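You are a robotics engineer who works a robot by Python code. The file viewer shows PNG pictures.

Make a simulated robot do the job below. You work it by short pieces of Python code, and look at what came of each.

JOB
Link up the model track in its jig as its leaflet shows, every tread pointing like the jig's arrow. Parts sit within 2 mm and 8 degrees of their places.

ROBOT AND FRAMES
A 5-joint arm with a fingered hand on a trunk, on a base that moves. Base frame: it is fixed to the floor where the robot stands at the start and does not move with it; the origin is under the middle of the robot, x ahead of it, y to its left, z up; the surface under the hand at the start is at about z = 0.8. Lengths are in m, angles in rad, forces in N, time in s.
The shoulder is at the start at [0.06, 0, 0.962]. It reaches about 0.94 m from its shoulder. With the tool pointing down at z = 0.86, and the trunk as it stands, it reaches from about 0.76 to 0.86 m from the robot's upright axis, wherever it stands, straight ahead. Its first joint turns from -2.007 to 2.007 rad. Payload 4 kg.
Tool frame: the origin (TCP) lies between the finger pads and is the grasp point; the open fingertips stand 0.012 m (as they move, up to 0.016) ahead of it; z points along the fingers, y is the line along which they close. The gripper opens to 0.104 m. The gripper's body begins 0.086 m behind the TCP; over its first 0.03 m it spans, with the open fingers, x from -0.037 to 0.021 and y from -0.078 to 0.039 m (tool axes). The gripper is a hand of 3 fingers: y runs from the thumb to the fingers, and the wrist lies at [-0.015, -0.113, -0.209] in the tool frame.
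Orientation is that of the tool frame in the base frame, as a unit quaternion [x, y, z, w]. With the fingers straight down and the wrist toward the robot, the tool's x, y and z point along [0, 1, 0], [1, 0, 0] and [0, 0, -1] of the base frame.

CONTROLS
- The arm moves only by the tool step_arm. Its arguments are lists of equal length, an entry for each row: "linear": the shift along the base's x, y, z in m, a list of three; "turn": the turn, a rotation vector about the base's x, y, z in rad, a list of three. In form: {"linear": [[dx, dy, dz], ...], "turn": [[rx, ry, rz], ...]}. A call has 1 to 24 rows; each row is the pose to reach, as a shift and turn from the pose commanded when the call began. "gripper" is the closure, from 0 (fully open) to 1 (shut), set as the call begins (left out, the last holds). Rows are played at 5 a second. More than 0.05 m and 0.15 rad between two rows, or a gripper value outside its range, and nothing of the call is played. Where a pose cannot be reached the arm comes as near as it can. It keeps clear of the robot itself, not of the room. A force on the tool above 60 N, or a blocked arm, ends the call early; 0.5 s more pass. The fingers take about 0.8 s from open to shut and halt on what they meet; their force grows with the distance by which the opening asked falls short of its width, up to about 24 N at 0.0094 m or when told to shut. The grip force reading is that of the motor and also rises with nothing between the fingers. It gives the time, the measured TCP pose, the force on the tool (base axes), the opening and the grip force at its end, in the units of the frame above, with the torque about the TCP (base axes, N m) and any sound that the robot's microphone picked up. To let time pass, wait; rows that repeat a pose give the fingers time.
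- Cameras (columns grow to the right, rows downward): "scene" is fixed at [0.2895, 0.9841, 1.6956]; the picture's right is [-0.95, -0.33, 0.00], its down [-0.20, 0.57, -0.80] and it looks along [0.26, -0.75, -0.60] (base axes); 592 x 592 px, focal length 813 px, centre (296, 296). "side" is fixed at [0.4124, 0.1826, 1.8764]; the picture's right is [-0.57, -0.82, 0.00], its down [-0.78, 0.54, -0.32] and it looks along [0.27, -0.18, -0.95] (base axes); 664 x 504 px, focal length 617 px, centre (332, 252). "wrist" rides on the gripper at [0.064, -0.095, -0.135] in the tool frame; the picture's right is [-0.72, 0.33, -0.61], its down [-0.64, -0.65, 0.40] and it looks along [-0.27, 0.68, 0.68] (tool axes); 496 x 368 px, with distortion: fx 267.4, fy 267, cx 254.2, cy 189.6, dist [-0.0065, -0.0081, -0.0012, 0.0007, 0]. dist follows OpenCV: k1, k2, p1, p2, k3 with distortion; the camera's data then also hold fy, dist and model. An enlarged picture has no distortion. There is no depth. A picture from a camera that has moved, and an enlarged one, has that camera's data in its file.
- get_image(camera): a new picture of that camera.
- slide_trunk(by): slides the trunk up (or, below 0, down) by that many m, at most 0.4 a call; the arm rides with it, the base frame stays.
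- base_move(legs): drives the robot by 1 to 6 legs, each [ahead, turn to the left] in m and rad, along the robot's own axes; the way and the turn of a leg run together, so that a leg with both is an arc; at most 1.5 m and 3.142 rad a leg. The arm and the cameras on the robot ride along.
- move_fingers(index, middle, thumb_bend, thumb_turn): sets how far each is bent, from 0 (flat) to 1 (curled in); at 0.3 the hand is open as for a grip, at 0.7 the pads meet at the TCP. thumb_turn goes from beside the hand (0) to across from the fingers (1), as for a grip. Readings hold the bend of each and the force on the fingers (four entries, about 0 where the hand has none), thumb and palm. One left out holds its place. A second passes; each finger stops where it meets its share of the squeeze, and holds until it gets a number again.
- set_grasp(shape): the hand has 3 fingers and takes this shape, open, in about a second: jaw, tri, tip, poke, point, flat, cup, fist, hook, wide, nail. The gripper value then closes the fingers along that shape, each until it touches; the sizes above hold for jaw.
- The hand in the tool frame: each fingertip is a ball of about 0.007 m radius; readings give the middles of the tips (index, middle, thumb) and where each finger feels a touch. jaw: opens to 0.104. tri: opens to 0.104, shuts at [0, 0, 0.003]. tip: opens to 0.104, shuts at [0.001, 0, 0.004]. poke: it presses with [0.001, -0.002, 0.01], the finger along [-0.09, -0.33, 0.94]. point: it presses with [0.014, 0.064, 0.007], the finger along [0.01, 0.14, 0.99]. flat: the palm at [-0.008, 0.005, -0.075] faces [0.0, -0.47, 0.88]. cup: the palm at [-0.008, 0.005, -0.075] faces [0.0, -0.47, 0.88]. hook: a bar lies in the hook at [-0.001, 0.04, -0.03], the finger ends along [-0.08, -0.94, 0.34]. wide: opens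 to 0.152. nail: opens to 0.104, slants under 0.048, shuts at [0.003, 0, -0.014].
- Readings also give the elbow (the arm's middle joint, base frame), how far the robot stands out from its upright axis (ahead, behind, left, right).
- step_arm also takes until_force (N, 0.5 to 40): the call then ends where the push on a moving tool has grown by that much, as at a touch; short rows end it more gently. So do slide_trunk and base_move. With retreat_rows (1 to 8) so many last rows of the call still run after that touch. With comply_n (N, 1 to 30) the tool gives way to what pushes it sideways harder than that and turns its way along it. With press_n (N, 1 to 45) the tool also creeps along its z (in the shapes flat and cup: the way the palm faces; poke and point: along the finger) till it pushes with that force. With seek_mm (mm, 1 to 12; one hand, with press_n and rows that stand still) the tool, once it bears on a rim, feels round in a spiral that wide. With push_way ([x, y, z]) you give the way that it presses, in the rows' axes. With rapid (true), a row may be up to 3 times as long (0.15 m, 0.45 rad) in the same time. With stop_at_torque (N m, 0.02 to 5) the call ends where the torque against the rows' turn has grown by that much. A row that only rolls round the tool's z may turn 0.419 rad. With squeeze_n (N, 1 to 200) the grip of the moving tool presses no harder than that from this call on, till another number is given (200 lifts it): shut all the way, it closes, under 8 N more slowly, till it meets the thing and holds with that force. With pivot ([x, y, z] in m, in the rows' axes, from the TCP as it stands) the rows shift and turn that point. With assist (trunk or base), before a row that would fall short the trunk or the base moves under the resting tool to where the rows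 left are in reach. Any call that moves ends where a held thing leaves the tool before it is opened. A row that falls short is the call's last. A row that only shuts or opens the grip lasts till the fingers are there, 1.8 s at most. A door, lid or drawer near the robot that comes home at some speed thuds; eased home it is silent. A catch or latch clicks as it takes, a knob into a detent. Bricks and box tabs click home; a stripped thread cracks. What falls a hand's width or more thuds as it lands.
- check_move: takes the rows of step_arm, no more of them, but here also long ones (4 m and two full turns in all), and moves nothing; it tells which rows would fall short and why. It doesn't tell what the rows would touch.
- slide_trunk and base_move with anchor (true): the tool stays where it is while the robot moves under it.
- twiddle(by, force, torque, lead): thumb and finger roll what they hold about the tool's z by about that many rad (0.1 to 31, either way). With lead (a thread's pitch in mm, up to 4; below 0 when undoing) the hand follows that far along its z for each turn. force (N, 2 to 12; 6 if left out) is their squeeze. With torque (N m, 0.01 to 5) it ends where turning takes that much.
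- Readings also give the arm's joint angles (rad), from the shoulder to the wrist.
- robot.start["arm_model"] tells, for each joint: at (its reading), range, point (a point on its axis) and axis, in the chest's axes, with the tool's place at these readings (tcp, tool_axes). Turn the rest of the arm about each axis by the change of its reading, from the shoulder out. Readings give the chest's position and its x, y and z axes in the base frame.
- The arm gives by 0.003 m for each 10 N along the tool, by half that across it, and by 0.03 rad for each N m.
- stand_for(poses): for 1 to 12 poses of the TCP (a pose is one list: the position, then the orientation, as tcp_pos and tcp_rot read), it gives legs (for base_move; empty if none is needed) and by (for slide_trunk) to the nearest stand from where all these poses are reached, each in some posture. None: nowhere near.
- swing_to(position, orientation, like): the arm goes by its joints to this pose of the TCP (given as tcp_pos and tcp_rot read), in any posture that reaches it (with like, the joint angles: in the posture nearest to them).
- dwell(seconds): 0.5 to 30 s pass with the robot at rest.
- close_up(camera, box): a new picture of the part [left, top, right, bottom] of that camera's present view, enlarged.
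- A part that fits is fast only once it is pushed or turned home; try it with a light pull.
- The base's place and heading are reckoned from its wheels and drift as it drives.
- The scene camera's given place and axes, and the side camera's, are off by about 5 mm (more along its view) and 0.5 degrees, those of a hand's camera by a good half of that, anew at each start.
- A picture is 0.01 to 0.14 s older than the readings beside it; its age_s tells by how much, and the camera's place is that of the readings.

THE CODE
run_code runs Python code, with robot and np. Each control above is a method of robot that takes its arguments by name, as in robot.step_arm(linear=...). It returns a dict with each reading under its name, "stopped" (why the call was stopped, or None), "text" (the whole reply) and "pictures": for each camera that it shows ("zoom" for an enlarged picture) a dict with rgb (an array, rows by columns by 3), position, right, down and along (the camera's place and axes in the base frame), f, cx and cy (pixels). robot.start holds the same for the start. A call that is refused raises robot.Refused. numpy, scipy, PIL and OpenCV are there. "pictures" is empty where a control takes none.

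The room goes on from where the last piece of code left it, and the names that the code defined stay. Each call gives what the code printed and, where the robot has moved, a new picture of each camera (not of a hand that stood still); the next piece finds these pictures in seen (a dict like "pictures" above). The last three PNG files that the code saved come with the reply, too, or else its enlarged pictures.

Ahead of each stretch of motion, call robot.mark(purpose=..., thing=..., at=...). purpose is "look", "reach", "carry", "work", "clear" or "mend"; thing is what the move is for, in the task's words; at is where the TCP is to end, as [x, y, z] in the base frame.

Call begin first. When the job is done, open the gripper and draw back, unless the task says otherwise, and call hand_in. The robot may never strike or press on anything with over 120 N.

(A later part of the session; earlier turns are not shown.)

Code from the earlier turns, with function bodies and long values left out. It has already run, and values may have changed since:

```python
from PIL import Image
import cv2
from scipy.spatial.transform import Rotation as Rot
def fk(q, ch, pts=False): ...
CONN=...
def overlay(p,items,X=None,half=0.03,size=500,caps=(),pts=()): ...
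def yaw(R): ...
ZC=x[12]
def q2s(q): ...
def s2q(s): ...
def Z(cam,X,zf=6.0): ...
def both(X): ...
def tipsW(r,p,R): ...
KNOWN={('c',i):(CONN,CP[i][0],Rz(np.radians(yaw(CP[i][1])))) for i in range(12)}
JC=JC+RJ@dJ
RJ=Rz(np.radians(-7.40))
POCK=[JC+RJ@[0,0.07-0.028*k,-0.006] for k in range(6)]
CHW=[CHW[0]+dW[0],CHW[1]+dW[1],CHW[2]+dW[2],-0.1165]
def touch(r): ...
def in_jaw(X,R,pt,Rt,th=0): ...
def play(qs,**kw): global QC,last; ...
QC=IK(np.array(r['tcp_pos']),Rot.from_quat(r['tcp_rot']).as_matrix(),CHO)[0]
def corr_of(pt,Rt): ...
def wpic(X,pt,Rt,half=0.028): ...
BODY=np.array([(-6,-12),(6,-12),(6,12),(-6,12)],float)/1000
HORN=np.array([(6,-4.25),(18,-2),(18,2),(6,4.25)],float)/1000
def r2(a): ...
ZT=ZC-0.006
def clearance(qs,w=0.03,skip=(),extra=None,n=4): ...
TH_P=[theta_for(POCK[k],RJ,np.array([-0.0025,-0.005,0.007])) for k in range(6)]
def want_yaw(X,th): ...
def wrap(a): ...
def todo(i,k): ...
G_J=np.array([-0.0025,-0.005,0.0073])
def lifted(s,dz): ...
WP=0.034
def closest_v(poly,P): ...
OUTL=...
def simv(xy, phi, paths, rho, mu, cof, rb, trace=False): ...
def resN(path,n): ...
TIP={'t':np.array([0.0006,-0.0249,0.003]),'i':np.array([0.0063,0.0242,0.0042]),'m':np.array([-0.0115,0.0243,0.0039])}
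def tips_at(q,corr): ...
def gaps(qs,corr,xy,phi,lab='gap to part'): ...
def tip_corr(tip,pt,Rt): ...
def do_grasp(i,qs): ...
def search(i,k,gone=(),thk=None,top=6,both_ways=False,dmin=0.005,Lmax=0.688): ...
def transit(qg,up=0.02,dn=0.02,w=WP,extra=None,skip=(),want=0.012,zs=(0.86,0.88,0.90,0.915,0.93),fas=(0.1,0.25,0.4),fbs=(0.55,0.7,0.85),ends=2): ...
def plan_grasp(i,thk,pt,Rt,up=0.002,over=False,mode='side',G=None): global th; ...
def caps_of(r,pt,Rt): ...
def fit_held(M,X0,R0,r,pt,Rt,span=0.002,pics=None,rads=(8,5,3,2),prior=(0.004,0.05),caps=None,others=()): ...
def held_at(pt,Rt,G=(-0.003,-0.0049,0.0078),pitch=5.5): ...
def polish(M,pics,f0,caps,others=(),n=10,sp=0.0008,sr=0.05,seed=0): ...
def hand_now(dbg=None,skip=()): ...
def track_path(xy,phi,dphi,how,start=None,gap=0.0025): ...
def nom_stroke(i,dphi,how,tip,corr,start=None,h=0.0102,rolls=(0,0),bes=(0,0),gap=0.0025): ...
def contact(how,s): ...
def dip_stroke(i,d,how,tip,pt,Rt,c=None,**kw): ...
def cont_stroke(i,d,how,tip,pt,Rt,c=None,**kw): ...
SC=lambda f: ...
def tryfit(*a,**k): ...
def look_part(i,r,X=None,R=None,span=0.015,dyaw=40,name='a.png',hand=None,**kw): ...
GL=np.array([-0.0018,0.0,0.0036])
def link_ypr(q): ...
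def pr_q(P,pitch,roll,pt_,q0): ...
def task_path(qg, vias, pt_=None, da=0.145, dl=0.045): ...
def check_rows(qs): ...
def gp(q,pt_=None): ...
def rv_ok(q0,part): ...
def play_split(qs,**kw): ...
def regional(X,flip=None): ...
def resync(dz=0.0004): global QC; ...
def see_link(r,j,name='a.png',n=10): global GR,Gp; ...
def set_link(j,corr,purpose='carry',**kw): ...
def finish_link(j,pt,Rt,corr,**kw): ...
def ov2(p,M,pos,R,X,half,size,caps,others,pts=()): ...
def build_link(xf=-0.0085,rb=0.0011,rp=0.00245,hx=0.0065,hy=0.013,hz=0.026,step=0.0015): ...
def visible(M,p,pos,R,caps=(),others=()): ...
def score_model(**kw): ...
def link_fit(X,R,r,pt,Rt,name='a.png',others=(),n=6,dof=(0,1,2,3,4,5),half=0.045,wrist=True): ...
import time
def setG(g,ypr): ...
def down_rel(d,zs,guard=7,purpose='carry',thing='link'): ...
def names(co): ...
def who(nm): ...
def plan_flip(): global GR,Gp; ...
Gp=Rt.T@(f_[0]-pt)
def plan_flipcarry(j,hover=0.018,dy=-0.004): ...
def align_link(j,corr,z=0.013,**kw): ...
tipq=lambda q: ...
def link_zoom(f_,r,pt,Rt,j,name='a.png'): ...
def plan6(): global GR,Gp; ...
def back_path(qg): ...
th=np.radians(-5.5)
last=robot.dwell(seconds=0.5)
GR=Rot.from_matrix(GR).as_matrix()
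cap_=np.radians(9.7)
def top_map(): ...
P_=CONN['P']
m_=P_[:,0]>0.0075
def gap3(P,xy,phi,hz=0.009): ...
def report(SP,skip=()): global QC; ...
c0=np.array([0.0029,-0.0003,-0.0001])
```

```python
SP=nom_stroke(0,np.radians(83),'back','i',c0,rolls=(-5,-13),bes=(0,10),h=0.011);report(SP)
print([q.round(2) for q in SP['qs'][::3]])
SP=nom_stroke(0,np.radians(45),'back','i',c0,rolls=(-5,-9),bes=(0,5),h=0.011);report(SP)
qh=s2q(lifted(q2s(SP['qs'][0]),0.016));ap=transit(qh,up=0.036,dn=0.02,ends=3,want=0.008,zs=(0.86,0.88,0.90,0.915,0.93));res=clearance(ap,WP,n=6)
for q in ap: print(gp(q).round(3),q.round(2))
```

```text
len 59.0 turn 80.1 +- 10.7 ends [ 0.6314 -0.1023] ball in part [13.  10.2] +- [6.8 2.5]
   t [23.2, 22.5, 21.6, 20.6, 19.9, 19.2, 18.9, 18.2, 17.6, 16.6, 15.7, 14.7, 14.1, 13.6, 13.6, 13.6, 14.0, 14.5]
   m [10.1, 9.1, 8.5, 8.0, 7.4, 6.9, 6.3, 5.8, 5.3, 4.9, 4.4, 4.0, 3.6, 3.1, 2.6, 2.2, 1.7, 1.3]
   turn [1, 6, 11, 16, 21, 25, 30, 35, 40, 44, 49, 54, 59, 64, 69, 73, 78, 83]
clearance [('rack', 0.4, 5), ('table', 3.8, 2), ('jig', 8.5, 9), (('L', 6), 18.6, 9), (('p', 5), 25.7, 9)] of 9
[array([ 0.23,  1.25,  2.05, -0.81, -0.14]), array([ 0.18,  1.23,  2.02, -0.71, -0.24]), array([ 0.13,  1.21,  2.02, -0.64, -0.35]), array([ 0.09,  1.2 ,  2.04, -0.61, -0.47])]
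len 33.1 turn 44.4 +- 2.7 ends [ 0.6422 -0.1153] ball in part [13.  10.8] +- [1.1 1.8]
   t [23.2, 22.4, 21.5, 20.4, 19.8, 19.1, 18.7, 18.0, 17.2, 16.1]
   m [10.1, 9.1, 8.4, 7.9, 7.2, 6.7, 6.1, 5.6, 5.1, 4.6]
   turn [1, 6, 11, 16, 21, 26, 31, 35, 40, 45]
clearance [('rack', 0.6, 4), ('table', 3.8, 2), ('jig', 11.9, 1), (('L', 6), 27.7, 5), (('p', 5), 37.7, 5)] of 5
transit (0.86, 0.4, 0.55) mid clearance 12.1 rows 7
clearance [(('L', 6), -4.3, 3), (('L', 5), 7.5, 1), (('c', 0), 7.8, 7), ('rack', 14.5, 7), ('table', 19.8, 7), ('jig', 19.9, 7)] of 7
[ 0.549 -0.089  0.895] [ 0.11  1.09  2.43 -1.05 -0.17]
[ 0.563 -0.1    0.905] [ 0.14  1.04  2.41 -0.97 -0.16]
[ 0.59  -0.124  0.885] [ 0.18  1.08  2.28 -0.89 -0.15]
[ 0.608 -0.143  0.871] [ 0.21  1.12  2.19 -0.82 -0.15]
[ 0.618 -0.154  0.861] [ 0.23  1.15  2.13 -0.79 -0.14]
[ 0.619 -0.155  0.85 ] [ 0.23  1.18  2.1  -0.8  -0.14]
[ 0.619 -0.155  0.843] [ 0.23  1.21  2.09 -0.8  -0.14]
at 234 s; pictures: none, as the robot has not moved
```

```python
RN=RJ[:2,0];RE=np.array([0.6754,-0.135])@RN-0.012
def track_path2(xy,phi,dphi,how,start=None,gap=0.0025,keep=0.0115):
    c,n=contact(how,np.sign(dphi));b=c-n*0.007;xy=np.array(xy[:2])[None];ph=np.array([phi]);one=np.ones(1);tg=np.array([-n[1],n[0]])
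    p=xy[0]+r2(phi)@(b-n*gap) if start is None else np.array(start[:2]);W=[p]
    while abs(ph[0]-phi)<abs(dphi) and len(W)<1500:
        e=(b-r2(-ph[0])@(p-xy[0]))@tg;v=n*0.0002+tg*np.clip(e*0.5,-0.0005,0.0005);p2=p+r2(ph[0])@v
        p2=p2-RN*min(max(0,p2@RN-(RE-keep)),max(0,(p2-p)@RN)+0.00003)
        xy,ph=simv(xy,ph,np.array([p,p2])[:,None,:],0.017*one,0.1*one,0.001*one,0.007);p=p2;W.append(p)
    return np.array(W)
track_path0=track_path;track_path=track_path2
SP=nom_stroke(0,np.radians(83),'back','i',c0,rolls=(-5,-13),bes=(0,10),h=0.011);report(SP);print('ball to rack',((RE-SP['W'][::12]@RN)*1000).round(1))
SP=nom_stroke(0,np.radians(45),'back','i',c0,rolls=(-5,-9),bes=(0,5),h=0.011);report(SP)
qh=s2q(lifted(q2s(SP['qs'][0]),0.015));a_=gp(QC);b_=gp(qh)
ap=task_path(qh,[(a_+RJ@[0,-0.036,0.004],0.2),(b_+[-0.004,0.001,0.016],0.95)]);res=clearance(ap,WP,n=6)
for q in ap: print(gp(q).round(3),q.round(2))
```

```text
len 62.9 turn 81.5 +- 5.0 ends [ 0.6276 -0.0972] ball in part [13.  10.4] +- [2.3 2.6]
   t [23.5, 22.8, 22.3, 21.7, 21.0, 20.5, 19.9, 19.6, 18.8, 17.6, 16.6, 15.3, 14.6, 13.8, 13.7, 13.6, 14.0, 14.5]
   m [9.8, 8.9, 8.2, 7.8, 7.4, 6.9, 6.5, 6.0, 5.5, 5.2, 4.7, 4.3, 3.8, 3.4, 2.9, 2.4, 1.8, 1.4]
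   turn [1, 7, 11, 15, 19, 23, 28, 33, 38, 42, 48, 52, 58, 63, 68, 73, 78, 83]
clearance [('table', 3.8, 9), ('rack', 4.5, 5), ('jig', 5.4, 9), (('L', 6), 14.4, 9), (('L', 5), 20.6, 9)] of 9
ball to rack [13.1 11.5 11.5 11.5 11.5 11.5 11.5 11.8 13.3 15.5 18.4 21.9]
len 37.0 turn 45.3 +- 2.5 ends [ 0.6385 -0.1101] ball in part [13.  10.7] +- [0.  0.5]
   t [23.5, 22.8, 22.5, 21.8, 21.2, 20.6, 20.1, 19.9, 19.3, 18.6, 17.6, 16.2]
   m [10.0, 9.1, 8.2, 8.0, 7.6, 7.1, 6.7, 6.2, 5.8, 5.4, 5.0, 4.7]
   turn [1, 5, 10, 13, 16, 20, 24, 28, 32, 37, 41, 45]
clearance [('table', 3.8, 6), ('rack', 4.8, 6), ('jig', 9.0, 3), (('L', 6), 22.4, 6), (('p', 5), 31.9, 6)] of 6
clearance [(('c', 0), 6.8, 8), (('L', 6), 6.9, 1), (('L', 5), 10.2, 1), ('rack', 13.8, 8), ('table', 18.8, 8), ('jig', 19.3, 8)] of 8
[ 0.548 -0.098  0.88 ] [ 0.14  1.14  2.39 -1.06 -0.17]
[ 0.546 -0.111  0.882] [ 0.18  1.13  2.39 -1.05 -0.17]
[ 0.556 -0.13   0.879] [ 0.22  1.13  2.35 -1.   -0.16]
[ 0.582 -0.14   0.87 ] [ 0.22  1.14  2.26 -0.91 -0.15]
[ 0.601 -0.148  0.863] [ 0.23  1.15  2.19 -0.85 -0.15]
[ 0.613 -0.153  0.857] [ 0.23  1.16  2.14 -0.81 -0.15]
[ 0.618 -0.155  0.848] [ 0.23  1.19  2.1  -0.8  -0.15]
[ 0.619 -0.155  0.842] [ 0.23  1.21  2.08 -0.8  -0.14]
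at 234 s; pictures: none, as the robot has not moved
```

```python
robot.mark(purpose='reach',thing='connector',at=fk(SP['qs'][0],CHW)[0].tolist())
r=play(ap);pt,Rt,X2,ph2=look_part(0,r,span=0.005,dyaw=12)
print(tip_corr('i',pt,Rt)*1000)
```

```text
t 235.9 rows 8 meas-cmd mm [ 2.1 -2.1 -0.9] mrad [1. 3. 0.] F [0.4, 0.5, 0.1] fing [0.0, 0.0, 0.1, 0.0, 0.0, 0.0]
hand - model mm [ 2.9 -1.  -0.6] - est [-0.6 -0.1 -0.2] mrad [-1.  2. -1.] {'n': 873.0, 'inl': 0.75, 'med': 0.31, 'used': [('L', 5), ('c', 4), ('L', 6), ('p', 5)]}
fixed {'n': 439, 'inl': 0.94, 'med': 0.3} -108.8 wrist {'n': 223, 'inl': 0.89, 'med': 0.33} -108.6 diff [0. 0. 0.] plan
conn 0 [ 0.6423 -0.1349  0.8201] yaw -108.7 {'n': 662, 'inl': 0.94, 'med': 0.31} | off guess [-0.  0.] 0.1 corr [ 2.9 -1.  -0.6]
tips in part {'t': [26.4, -37.1, 27.2], 'i': [16.2, 11.2, 25.4], 'm': [33.8, 13.0, 27.3]}
[ 2.8865 -1.0108 -0.6855]
at 236 s; pictures: scene, wrist, side, a.png
```

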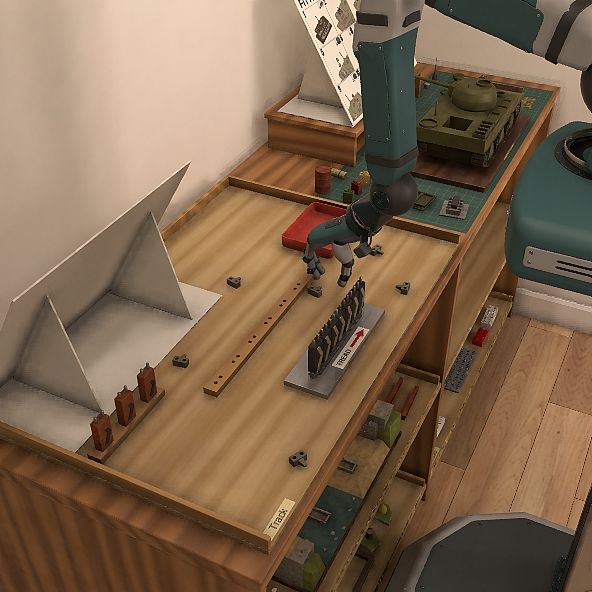

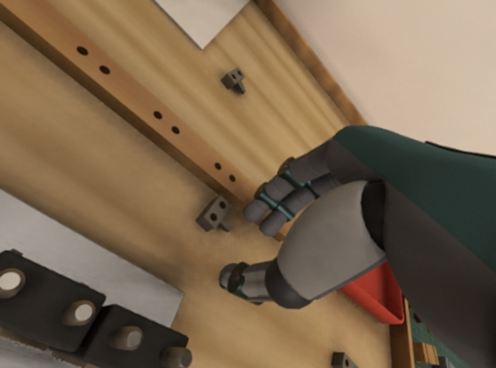

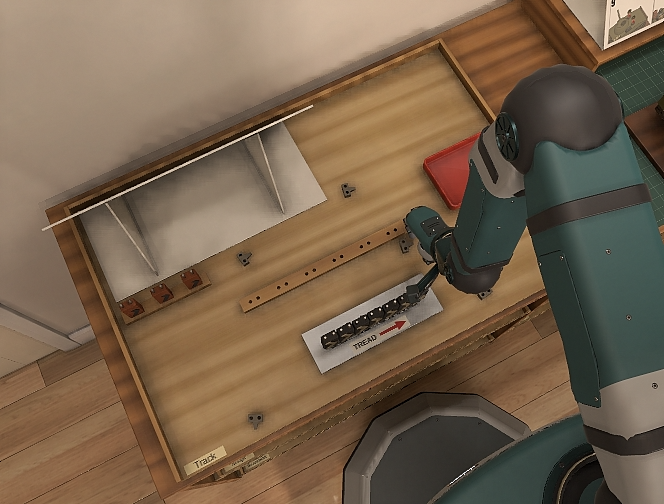

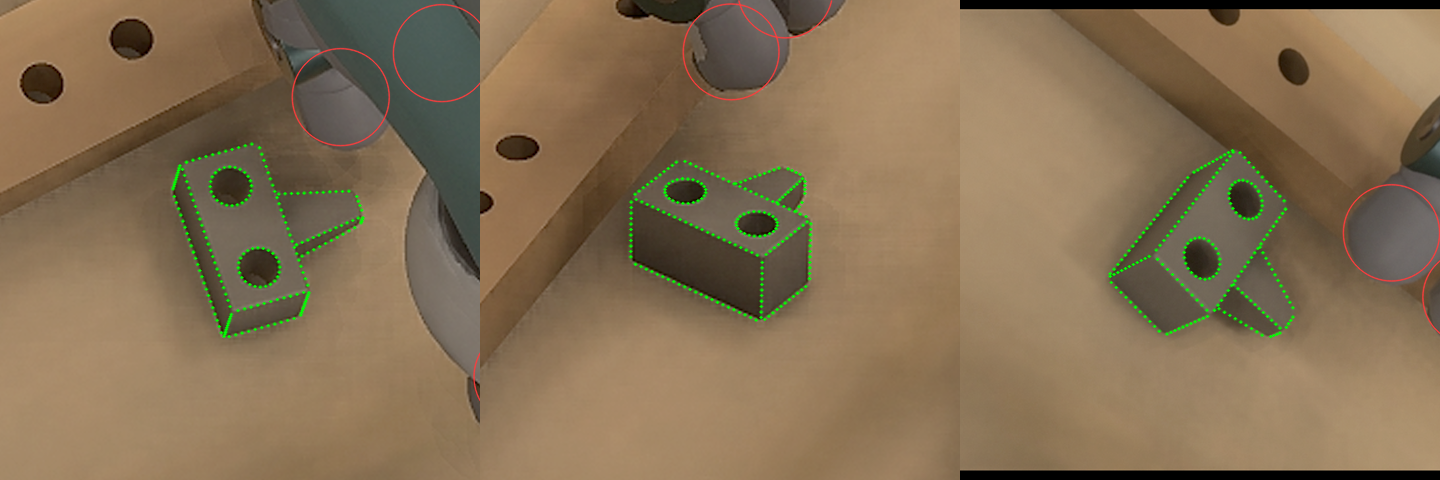

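```python
r,pt,Rt=dip_stroke(0,50,'back','i',pt,Rt,c=np.array([0.0026,-0.0008,-0.0004]),rolls=(-5,-9.5),bes=(0,5.5),h=0.011);todo(0,2)
```

```text
len 40.5 turn 50.2 +- 2.6 ends [ 0.6376 -0.1081] ball in part [13. 11.] +- [0.  0.6]
clearance [('table', 4.1, 7), ('rack', 4.8, 7), ('jig', 9.3, 5), (('L', 6), 22.1, 8)] of 8
t 237.9 rows 8 meas-cmd mm [ 0.3 -0.2  0.1] mrad [ 3.  0. -5.] F [-0.4, 0.1, 0.2] fing [0.0, 0.0, 0.1, 0.0, 0.0, 0.0]
hand - model mm [ 2.3 -0.4 -1. ] - est [ 0.  -0.7 -1.3] mrad [-1.  1. -4.] {'n': 1416.0, 'inl': 0.64, 'med': 0.54, 'used': [('L', 4), ('c', 4), ('L', 5), ('p', 4), ('p', 5)]}
fixed {'n': 321, 'inl': 0.85, 'med': 0.27} -66.9 wrist {'n': 210, 'inl': 0.77, 'med': 0.38} -66.6 diff [-0.  -0.4  0. ] plan
conn 0 [ 0.6378 -0.1054  0.8201] yaw -66.8 {'n': 532, 'inl': 0.73, 'med': 0.39} | off guess [0.2 2.8] -8.3 corr [ 2.3 -0.4 -1. ]
tips in part {'t': [-1.0, -35.6, 17.2], 'i': [13.4, 11.2, 10.4], 'm': [29.6, 4.7, 13.6]}
turned 41.9 of 50.2 tip off plan [-0.3  0.3 -0.6]
left to turn 44.1
at 238 s; pictures: scene, wrist, side, a.png
```

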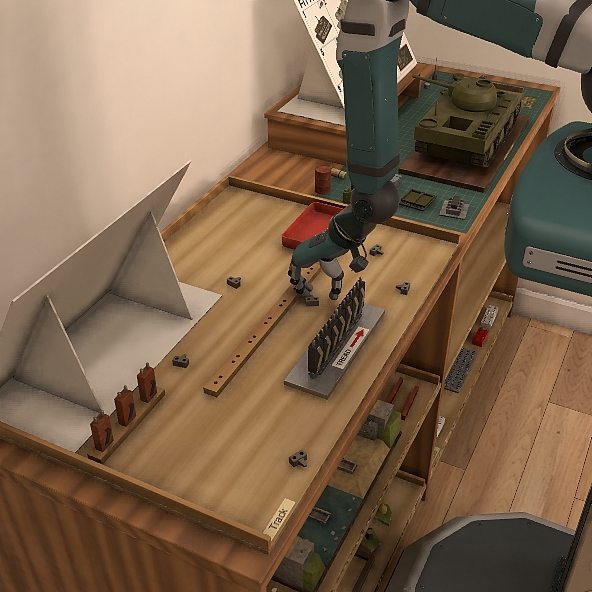

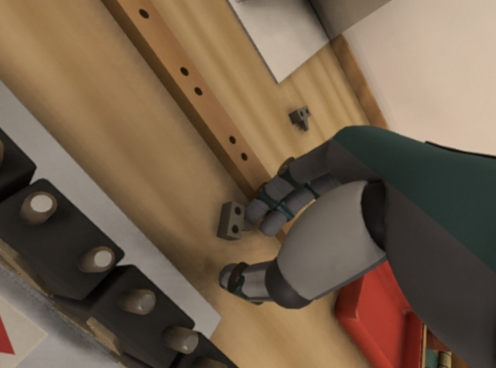

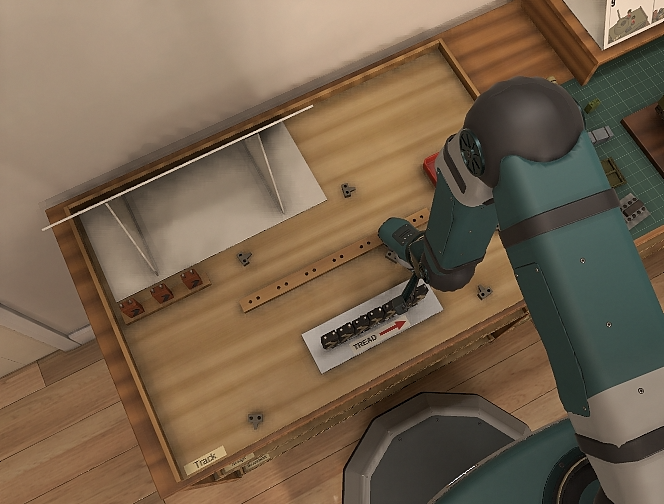

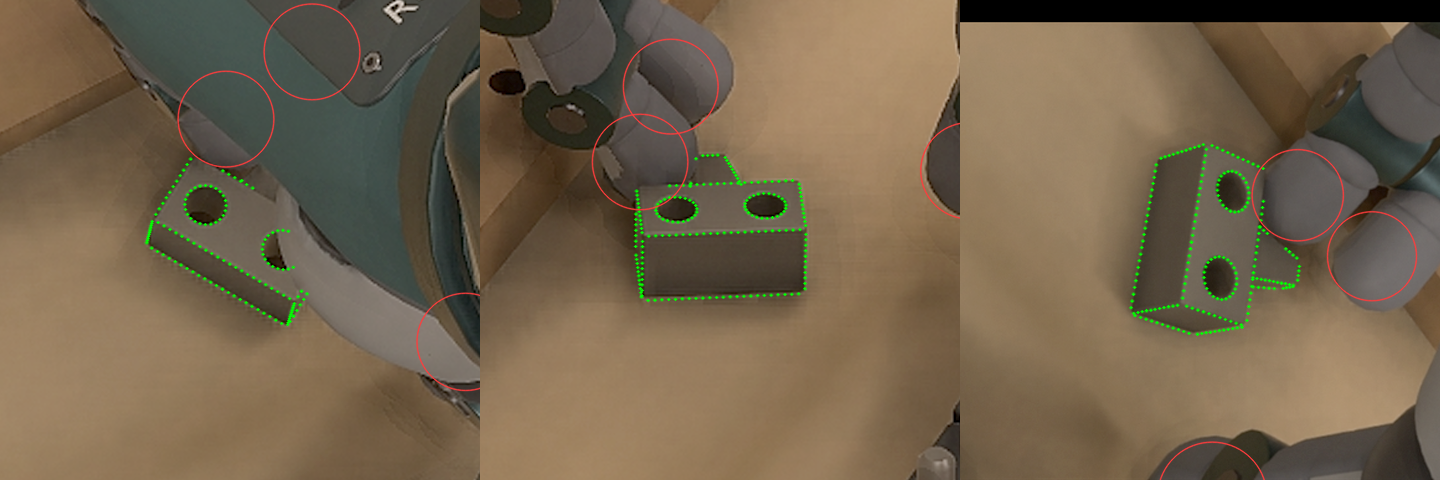

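```python
c1=np.array([0.0024,-0.0004,-0.0008])
for d_ in (42,47):
    SP=nom_stroke(0,np.radians(d_),'back','i',c1,start=pt+Rt@TIP['i'],rolls=(-9.5,-14),bes=(5.5,12),h=0.011);report(SP)
    e_=SP['end'];print('to plate',((e_-JC[:2])@RN-0.038)*1000,'to rack',(RE-e_@RN)*1000,[round(np.degrees(wrap(want_yaw(np.r_[e_,ZC],min(TH_P[k_],cap_))-SP['phi']))) for k_ in range(3)])
```

```text
len 29.0 turn 41.4 +- 6.4 ends [ 0.626  -0.0911] ball in part [13.  10.6] +- [3.9 2. ]
   t [16.8, 16.2, 15.5, 14.8, 14.4, 14.0, 14.0, 13.9, 14.2, 14.5]
   m [5.1, 4.8, 4.4, 4.1, 3.8, 3.5, 3.1, 2.8, 2.4, 2.1]
   turn [4, 8, 12, 17, 21, 25, 29, 34, 38, 42]
clearance [('table', 4.5, 5), ('rack', 5.5, 1), ('jig', 7.2, 5), (('L', 6), 14.9, 5), (('L', 5), 18.7, 5)] of 5
to plate 37.170273510144476 to rack 42.60344611751221 [-1, 0, 4]
len 32.5 turn 46.3 +- 7.5 ends [ 0.624 -0.09 ] ball in part [13.  10.6] +- [4.6 1.9]
   t [16.7, 15.9, 15.2, 14.4, 14.1, 13.8, 13.9, 14.1, 14.6, 15.2]
   m [5.1, 4.7, 4.3, 3.9, 3.4, 3.0, 2.6, 2.2, 1.7, 1.4]
   turn [4, 9, 14, 19, 23, 28, 33, 38, 42, 47]
clearance [('table', 4.5, 5), ('rack', 5.6, 1), ('jig', 5.9, 5), (('L', 6), 12.2, 5), (('L', 5), 15.5, 5)] of 5
to plate 34.97334941702691 to rack 44.80037021062988 [-5, -5, -1]
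at 238 s; pictures: none, as the robot has not moved
```

```python
r,pt,Rt=cont_stroke(0,45,'back','i',pt,Rt,c=c1,rolls=(-9.5,-14),bes=(5.5,12),h=0.011)
for k_ in range(3): todo(0,k_)
```

```text
len 31.2 turn 44.5 +- 7.1 ends [ 0.6248 -0.0904] ball in part [13.  10.6] +- [4.3 1.9]
clearance [('table', 4.3, 1), ('rack', 5.5, 1), ('jig', 6.3, 5), (('L', 6), 13.3, 5)] of 5
t 239.3 rows 5 meas-cmd mm [ 0.8 -1.7 -1. ] mrad [ 3. -1. -4.] F [-0.4, -0.1, -0.5] fing [0.0, 0.0, 0.0, 0.0, 0.0, 0.1]
hand - model mm [ 2.4  0.1 -0.4] - est [-0.1  0.9  0.6] mrad [-1. -1. -4.] {'n': 2587.0, 'inl': 0.58, 'med': 0.66, 'used': [('L', 4), ('L', 2), ('L', 6), ('L', 3), ('j', -0.05)]}
fixed {'n': 217, 'inl': 0.86, 'med': 0.32} -25.5 wrist {'n': 192, 'inl': 0.89, 'med': 0.36} -25.2 diff [-0.2  0.1  0. ] plan
conn 0 [ 0.6238 -0.0892  0.8201] yaw -25.4 {'n': 411, 'inl': 0.82, 'med': 0.38} | off guess [-0.9  1.2] -3.1 corr [ 2.4  0.1 -0.4]
tips in part {'t': [-19.9, -23.3, 23.8], 'i': [13.6, 10.9, 11.4], 'm': [25.3, -1.7, 16.0]}
turned 41.4 of 44.5 tip off plan [0.1 0.4 0.4]
left to turn -4.2
left to turn 0.1
left to turn 4.4
at 239 s; pictures: scene, wrist, side, a.png
```

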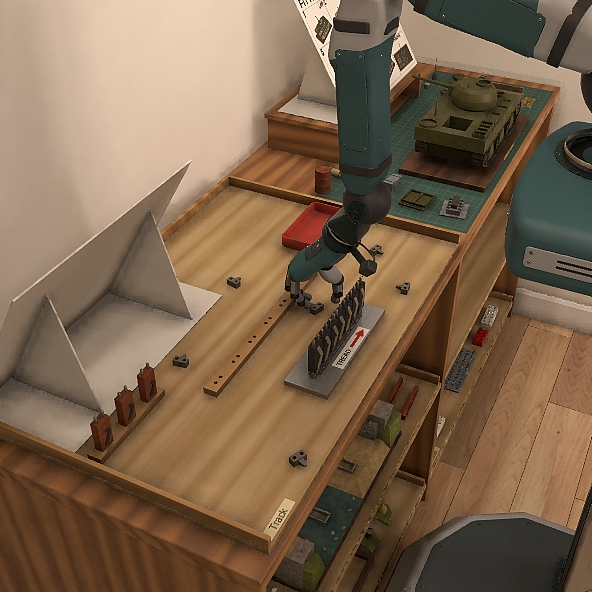

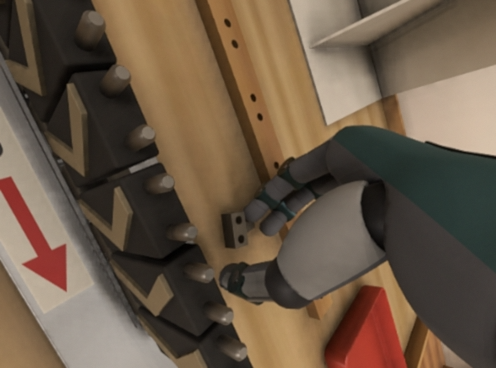

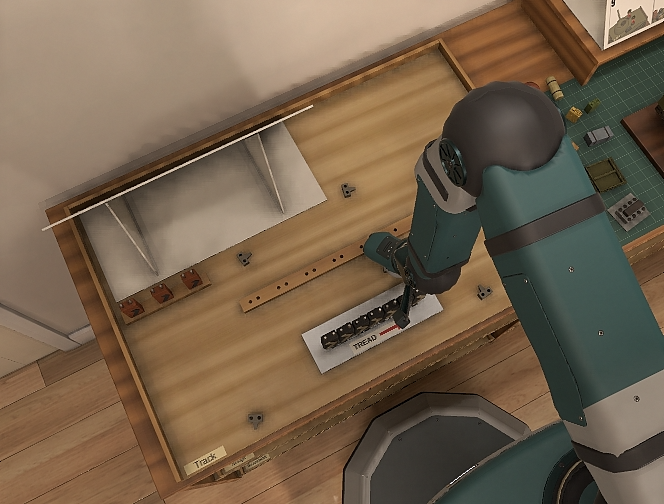

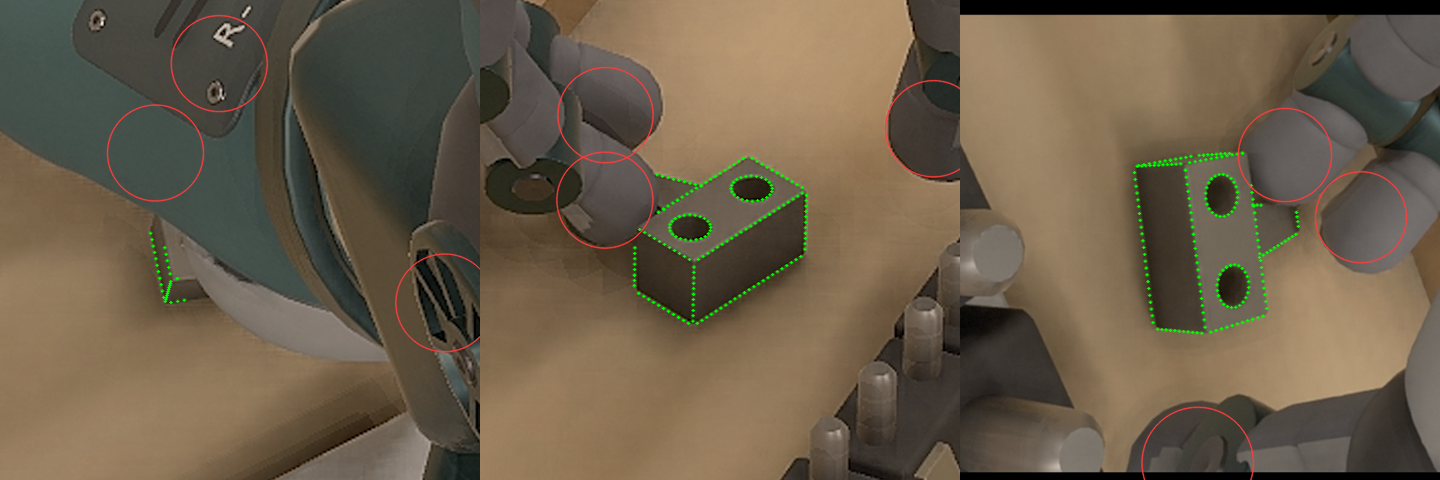

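```python
track_path=track_path0
for m_ in ('direct','side'):
    qs,g_,res=plan_grasp(0,TH_P[1],pt,Rt,mode=m_)
    Xc,Rc=KNOWN[('c',0)][1:];cc=(corr_of(pt,Rt)+regional(pt)[:3])/2
    for q in qs: print({k:(Rc.T@(v-[Xc[0],Xc[1],ZT])*1000).round(1).tolist() for k,v in tips_at(q,cc).items()},{k:round(gap3(v,Xc,np.radians(yaw(Rc)))*1000,1) for k,v in tips_at(q,cc).items()})
print(cc*1000)
```

```text
tilt 9.4 for 9.4 mismatch -0.0
gap after row 1 {'t': np.float64(6.7), 'i': np.float64(1.4), 'm': np.float64(0.7)}
clearance [('jig', -0.8, 3), ('table', 0.7, 7), ('rack', 8.9, 7), (('L', 5), 10.7, 4)] of 7
{'t': [-21.6, -20.1, 20.4], 'i': [15.3, 11.1, 10.2], 'm': [25.6, -2.9, 14.1]} {'t': np.float64(12.3), 'i': np.float64(1.4), 'm': np.float64(2.0)}
{'t': [-23.0, -16.5, 17.4], 'i': [17.1, 11.2, 9.4], 'm': [25.9, -4.0, 12.4]} {'t': np.float64(11.2), 'i': np.float64(1.7), 'm': np.float64(1.6)}
{'t': [-23.7, -12.7, 14.8], 'i': [19.2, 11.1, 8.9], 'm': [26.3, -5.1, 11.0]} {'t': np.float64(10.7), 'i': np.float64(2.0), 'm': np.float64(1.9)}
{'t': [-23.7, -8.8, 12.9], 'i': [21.5, 10.8, 8.7], 'm': [26.9, -6.1, 9.8]} {'t': np.float64(10.5), 'i': np.float64(2.3), 'm': np.float64(2.6)}
{'t': [-23.0, -4.9, 11.5], 'i': [24.0, 10.3, 9.0], 'm': [27.5, -7.2, 8.9]} {'t': np.float64(9.8), 'i': np.float64(3.0), 'm': np.float64(3.7)}
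{'t': [-21.7, -1.2, 10.8], 'i': [26.5, 9.4, 9.6], 'm': [28.4, -8.3, 8.2]} {'t': np.float64(8.5), 'i': np.float64(4.1), 'm': np.float64(4.9)}
{'t': [-19.9, 2.4, 10.7], 'i': [29.2, 8.2, 10.5], 'm': [29.3, -9.4, 7.9]} {'t': np.float64(6.7), 'i': np.float64(5.7), 'm': np.float64(6.3)}
tilt 9.4 for 9.4 mismatch -0.0
gap after row 1 {'t': np.float64(6.1), 'i': np.float64(-2.4), 'm': np.float64(2.2)}
clearance [('jig', -0.6, 3), ('table', 0.7, 7), ('rack', 8.9, 7), (('L', 6), 10.2, 3)] of 7
{'t': [-21.2, -21.7, 20.4], 'i': [16.0, 9.3, 10.5], 'm': [26.2, -4.8, 14.3]} {'t': np.float64(12.7), 'i': np.float64(-0.3), 'm': np.float64(3.0)}
{'t': [-22.1, -19.6, 17.5], 'i': [18.6, 7.4, 10.0], 'm': [27.0, -8.0, 13.0]} {'t': np.float64(11.4), 'i': np.float64(-1.7), 'm': np.float64(4.3)}
{'t': [-22.2, -17.3, 15.2], 'i': [21.5, 5.4, 9.9], 'm': [28.0, -11.1, 11.9]} {'t': np.float64(10.1), 'i': np.float64(-2.3), 'm': np.float64(6.6)}
{'t': [-21.5, -14.9, 13.6], 'i': [24.5, 3.0, 10.3], 'm': [29.1, -14.2, 11.2]} {'t': np.float64(8.7), 'i': np.float64(-0.5), 'm': np.float64(9.4)}
{'t': [-20.1, -12.6, 12.7], 'i': [27.6, 0.3, 11.2], 'm': [30.3, -17.3, 10.7]} {'t': np.float64(6.9), 'i': np.float64(2.6), 'm': np.float64(12.5)}
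{'t': [-19.3, -5.8, 12.6], 'i': [29.5, 2.1, 12.1], 'm': [30.3, -15.6, 10.3]} {'t': np.float64(6.1), 'i': np.float64(4.7), 'm': np.float64(11.2)}
{'t': [-19.9, 2.4, 10.7], 'i': [29.2, 8.2, 10.5], 'm': [29.3, -9.4, 7.9]} {'t': np.float64(6.7), 'i': np.float64(5.7), 'm': np.float64(6.3)}
[ 2.5767  0.0333 -0.366 ]
at 239 s; pictures: none, as the robot has not moved
```

```python
def shifted(q,d):
    p,R=fk(q,CHW);s=q2s(q);return pr_q(p+R@GL+d,s[3],s[4],GL,q)
qs,g_,res=plan_grasp(0,TH_P[1],pt,Rt,mode='direct');n_=len(qs)
qs=[shifted(q,np.sin(np.pi*(k+1)/n_)*np.array([0.002,0,0.0025])) for k,q in enumerate(qs)]
gaps(qs,cc,Xc,np.radians(yaw(Rc)));res=clearance(qs,WP,skip=[('c',0)]);assert res[0][1][0]>0
r,pt,Rt=do_grasp(0,qs);print(Rt.T@(KNOWN[('c',0)][1]-pt)*1000,G_J)
```

```text
tilt 9.4 for 9.4 mismatch -0.0
gap after row 1 {'t': np.float64(6.7), 'i': np.float64(1.4), 'm': np.float64(0.7)}
clearance [('jig', -0.8, 3), ('table', 0.7, 7), ('rack', 8.9, 7), (('L', 5), 10.7, 4)] of 7
gap to part {'t': np.float64(6.7), 'i': np.float64(2.0), 'm': np.float64(1.9)}
clearance [('table', 0.7, 7), ('jig', 2.0, 4), ('rack', 8.9, 7), (('L', 5), 12.4, 5)] of 7
t 241.1 rows 7 meas-cmd mm [-0.   0.1 -0.8] mrad [ 0.  5. -0.] F [0.2, -0.5, 0.0] fing [0.0, 0.1, 0.0, 0.0, 0.0, 0.1]
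hand - model mm [ 1.6  0.5 -0.1] - est [-0.6  0.   0.4] mrad [-2.  3. -1.] {'n': 227.0, 'inl': 0.94, 'med': 0.26, 'used': [('c', 4)]}
fixed {'n': 349, 'inl': 0.9, 'med': 0.3} -25.0 wrist {'n': 157, 'inl': 0.94, 'med': 0.3} -25.2 diff [ 0.4 -0.8  0. ] plan
conn 0 [ 0.6234 -0.0891  0.8201] yaw -25.0 {'n': 507, 'inl': 0.9, 'med': 0.3} | off guess [-0.4  0.1] 0.4 corr [ 2.  -0.3 -0.1]
tips in part {'t': [-19.8, 2.0, 11.0], 'i': [29.3, 7.4, 10.7], 'm': [29.3, -10.2, 8.1]}
part in jaw [-2.04 -5.03  7.64] yaw,pitch,roll [ 0.5 -0.1  0.2]
[-2.0376 -5.0297  7.6394] [-0.0025 -0.005   0.0073]
at 241 s; pictures: scene, wrist, side, a.png
```

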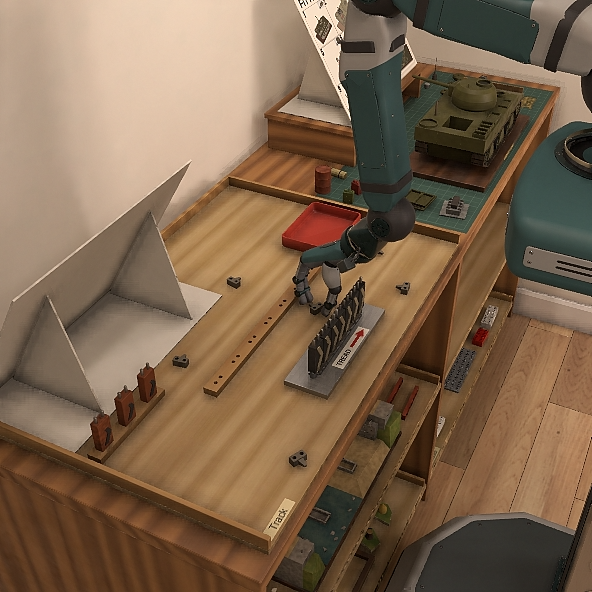

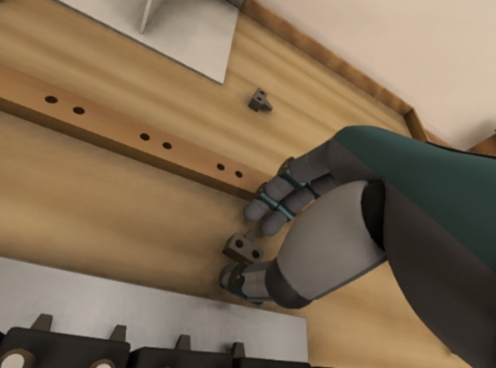

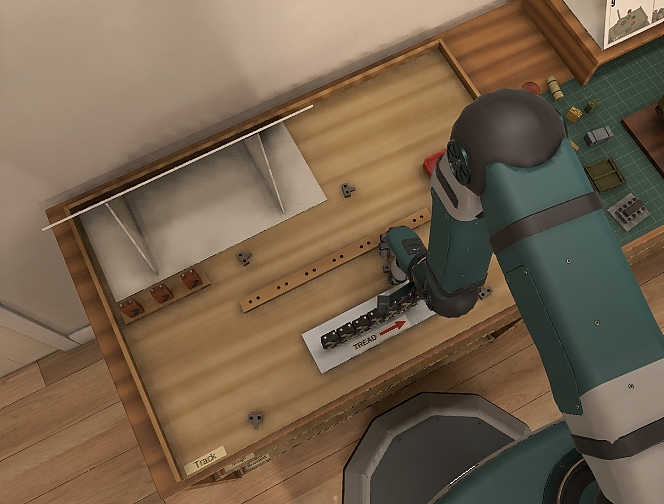

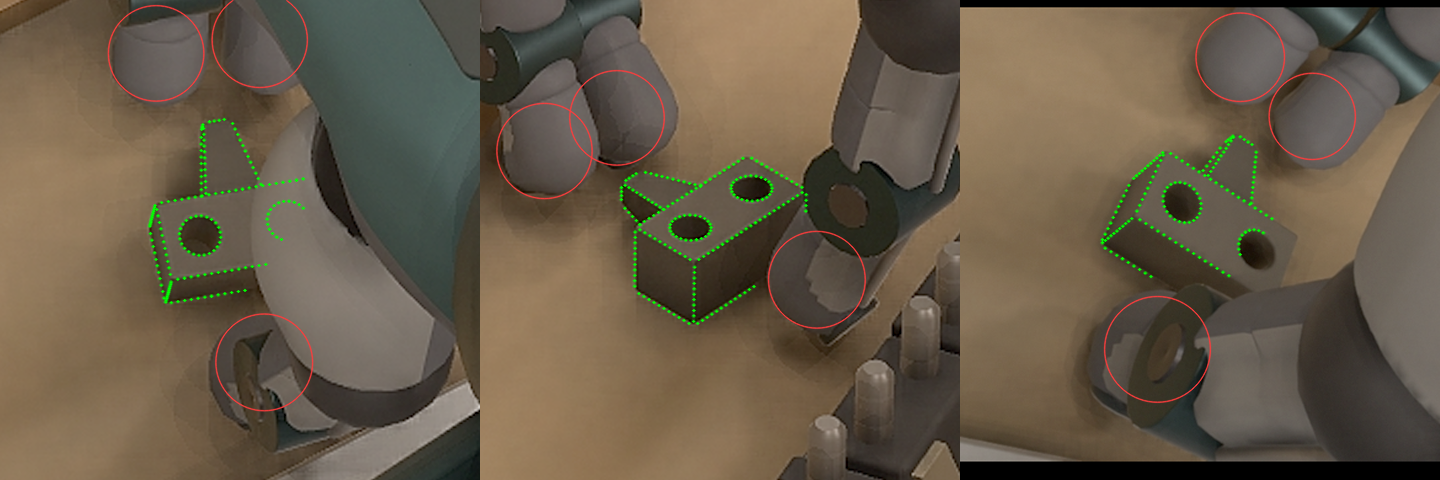

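```python
def firm():
    global last
    for k in range(3):
        if last['finger forces'][4]>=7: break
        last=robot.dwell(seconds=0.5);print('grip',last['grasp_force'],last['finger forces'],last.get('touch'))
    return last
def close2(i,dz=0.0):
    q=s2q(lifted(q2s(QC),dz));r=play([q,q.copy(),q.copy()],gripper=1.0);touch(r);print(r['grip_width'],r['grasp_force']);r=firm()
    pt,Rt=hand_now(skip=[('c',i)]);X0,R0,_=held_at(pt,Rt,G=(-0.0026,-0.005,0.0072),pitch=4);pics=both(X0)+[wpic(X0,pt,Rt)];cp=caps_of(r,pt,Rt)
    f_,_=fit_held(CONN,X0,R0,r,pt,Rt,pics=pics,span=0.0012,prior=(0.003,0.1));f_=polish(CONN,pics,f_,cp);print(f_[2],end=' ');in_jaw(f_[0],f_[1],pt,Rt,th)
    Image.fromarray(np.hstack([overlay(p,[(CONN,f_[0],f_[1])],half=0.025,size=520,caps=cp) for p in pics])).save('b.png');return r,pt,Rt,f_
r,pt,Rt,f_=close2(0,dz=0.0)
```

```text
t 242.6 rows 3 meas-cmd mm [-0.3  0.  -0.7] mrad [-1.  2.  4.] F [-0.1, -0.1, 0.5] fing [5.1, 3.7, 0.1, 0.0, 8.5, 0.1]
touch [[0.0051, 0.0063, 0.0041], [-0.0107, 0.0046, 0.0046], [0.0, -0.007, 0.0042]]
0.0051 10.1
hand - model mm [ 1.2  0.3 -0. ] - est [-0.6 -0.2  0.4] mrad [-4.  4.  2.] {'n': 227.0, 'inl': 0.93, 'med': 0.27, 'used': [('c', 4)]}
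{'n': 221, 'inl': 0.75, 'med': 0.38} part in jaw [-1.45 -5.04  8.09] yaw,pitch,roll [-5.7  7.6 -7.4]
at 243 s; pictures: scene, wrist, side, b.png
```

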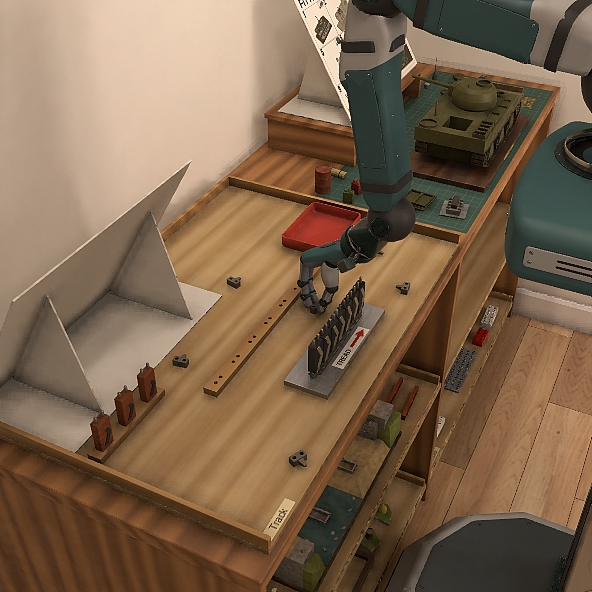

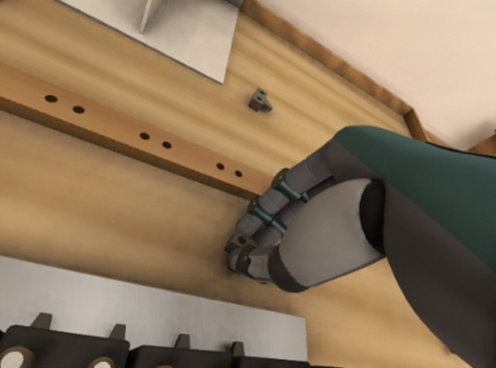

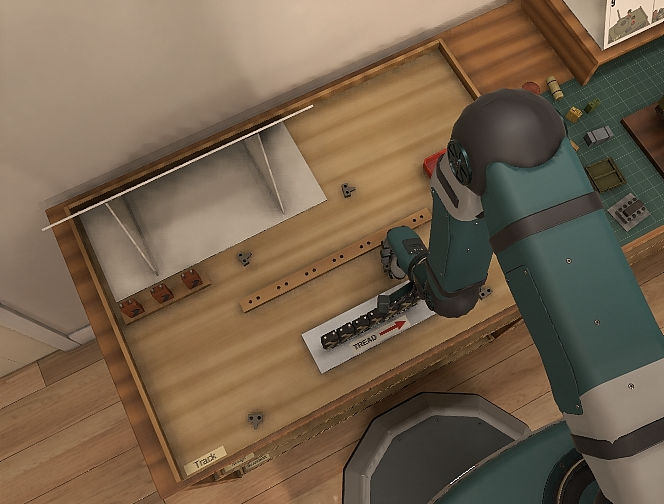

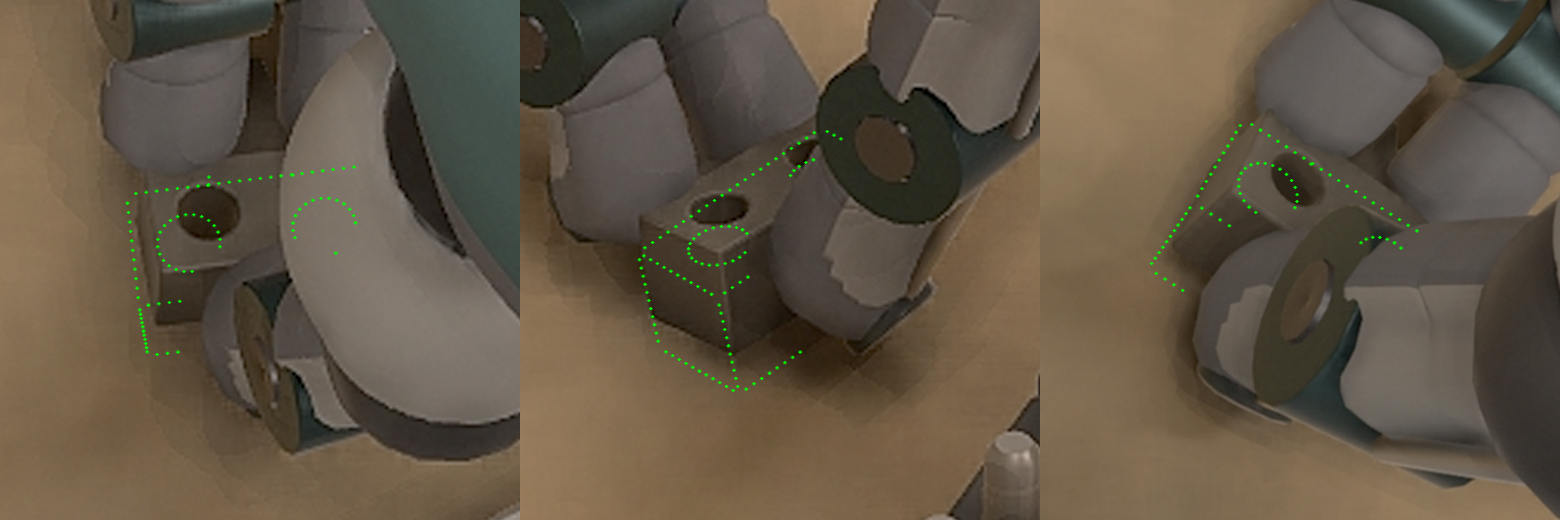

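```python
def wide_fit(M,pics,X0,R0,cp,others=(),n=24,sp=0.002,sr=0.06,seed=1,prior=(0.006,0.15)):
    g=np.random.default_rng(seed);out=[]
    for k in range(n):
        X=X0+(g.normal(size=3)*sp if k else 0);R=Rot.from_rotvec(g.normal(size=3)*sr*(k>0)).as_matrix()@R0
        out.append(tryfit(M,pics,X,R,rads=(8,5,3,2),caps=cp,others=others,prior=prior))
    out.sort(key=SC,reverse=True);best=out[0]
    for k in range(8):
        f2=tryfit(M,pics,best[0]+g.normal(size=3)*0.0005,Rot.from_rotvec(g.normal(size=3)*0.03).as_matrix()@best[1],rads=(4,3,2,2),caps=cp,others=others,prior=prior)
        if SC(f2)>SC(best): best=f2
    return best
def refit_held(r,pt,Rt,G0=(-0.0026,-0.003,0.0068),X0=None,R0=None,others=(),name='b.png',**kw):
    global Gp,GR
    if X0 is None: X0,R0,_=held_at(pt,Rt,G=G0,pitch=4)
    pics=both(X0)+[wpic(X0,pt,Rt)];cp=caps_of(r,pt,Rt);f_=wide_fit(CONN,pics,X0,R0,cp,others,**kw);print(f_[2],end=' ');in_jaw(f_[0],f_[1],pt,Rt,th)
    Gp=Rt.T@(f_[0]-pt);GR=Rot.from_matrix(Rt.T@f_[1]).as_matrix()
    Image.fromarray(np.hstack([ov2(p,CONN,f_[0],f_[1],f_[0],0.025,520,cp,others) for p in pics])).save(name);return f_
t0=time.time();f_=refit_held(r,pt,Rt);print(time.time()-t0,f_[0])
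```

```text
{'n': 244, 'inl': 0.75, 'med': 0.39} part in jaw [-2.82 -3.19  6.6 ] yaw,pitch,roll [-3.8 11.  -0.7]
13.007900953292847 [ 0.6239 -0.0901  0.8211]
at 243 s; pictures: b.png
```

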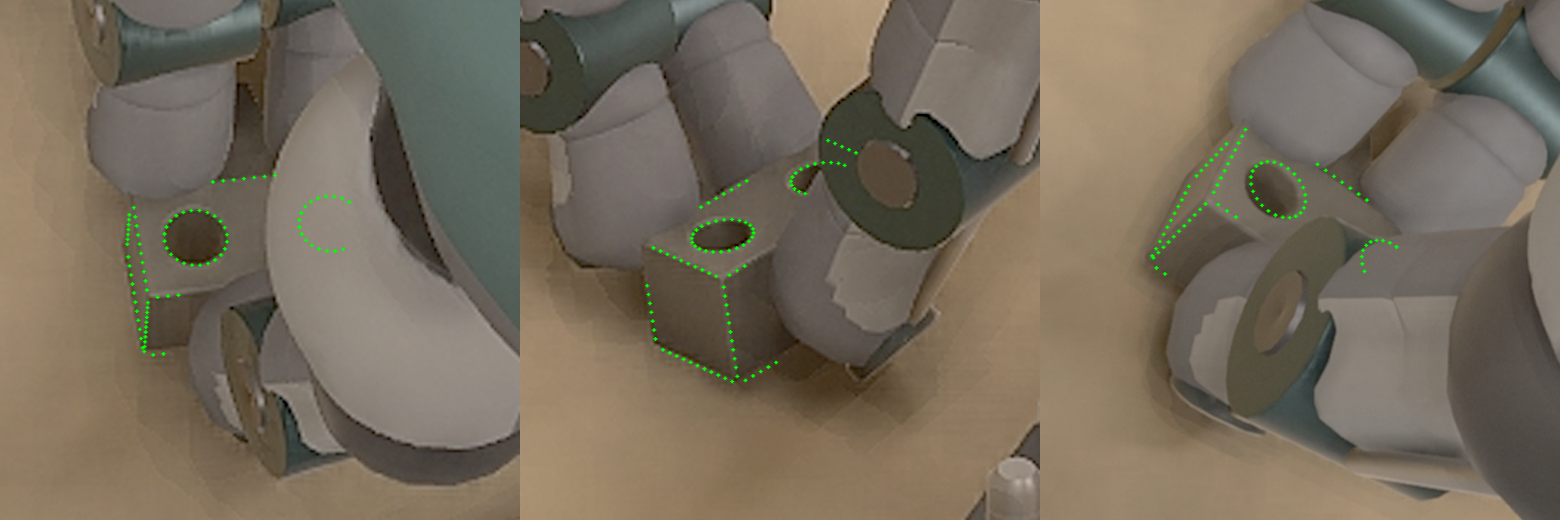

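```python
TT=[np.array([*POCK[k][:2],0.8962]) for k in range(6)]
def pins_of(k):
    return np.array([KNOWN[('L',j)][1]+KNOWN[('L',j)][2]@[0,s*0.0075,0.037] for j,s in ((k,-1),(k+1,1))])
for k_ in range(6): print(k_,((pins_of(k_)-TT[k_])@RJ*1000).round(1).tolist())
C0=KNOWN.pop(('c',0))
robot.mark(purpose='carry',thing='connector',at=(TT[1]+[0,0,0.02]).tolist())
r=play([shifted(QC,np.array([0,0,0.003])),shifted(QC,np.array([0,0,0.009]))]);touch(r)
pt,Rt=hand_now();f_=refit_held(r,pt,Rt,X0=pt+Rt@Gp,R0=Rt@GR,n=10,sp=0.001,sr=0.04);print(f_[0],((tipsW(r,pt,Rt)-f_[0])@f_[1]*1000).round(1))
```

```text
0 [[0.3, 6.6, 5.2], [-0.1, -6.8, 5.2]]
1 [[0.1, 6.2, 5.2], [-0.9, -6.9, 5.1]]
2 [[-0.9, 6.1, 5.2], [0.3, -6.5, 5.0]]
3 [[0.2, 6.5, 5.1], [-0.1, -6.6, 5.2]]
4 [[0.5, 6.4, 5.2], [0.3, -7.1, 5.0]]
5 [[0.7, 5.9, 4.9], [-0.2, -6.6, 5.1]]
t 243.4 rows 2 meas-cmd mm [-0.2 -1.  -0.8] mrad [-1.  2.  4.] F [0.3, -0.6, 0.3] fing [6.6, 4.9, 0.1, 0.0, 11.0, 0.1]
touch [[0.0064, 0.0059, 0.0042], [-0.011, 0.0048, 0.0051], [-0.0003, -0.0067, 0.004]]
hand - model mm [ 1.2  0.  -0.1] - est [-0.8  0.1  0.2] mrad [-4.  2.  2.] {'n': 227.0, 'inl': 0.93, 'med': 0.27, 'used': [('c', 4)]}
{'n': 230, 'inl': 0.75, 'med': 0.44} part in jaw [-2.49 -2.61  6.98] yaw,pitch,roll [-5.1  8.   0.8]
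[ 0.6246 -0.0903  0.8297] [[11.5  9.5  5.7]
 [11.5 -9.1  2.9]
 [-9.5  0.2  3.3]]
at 243 s; pictures: scene, wrist, side, b.png
```

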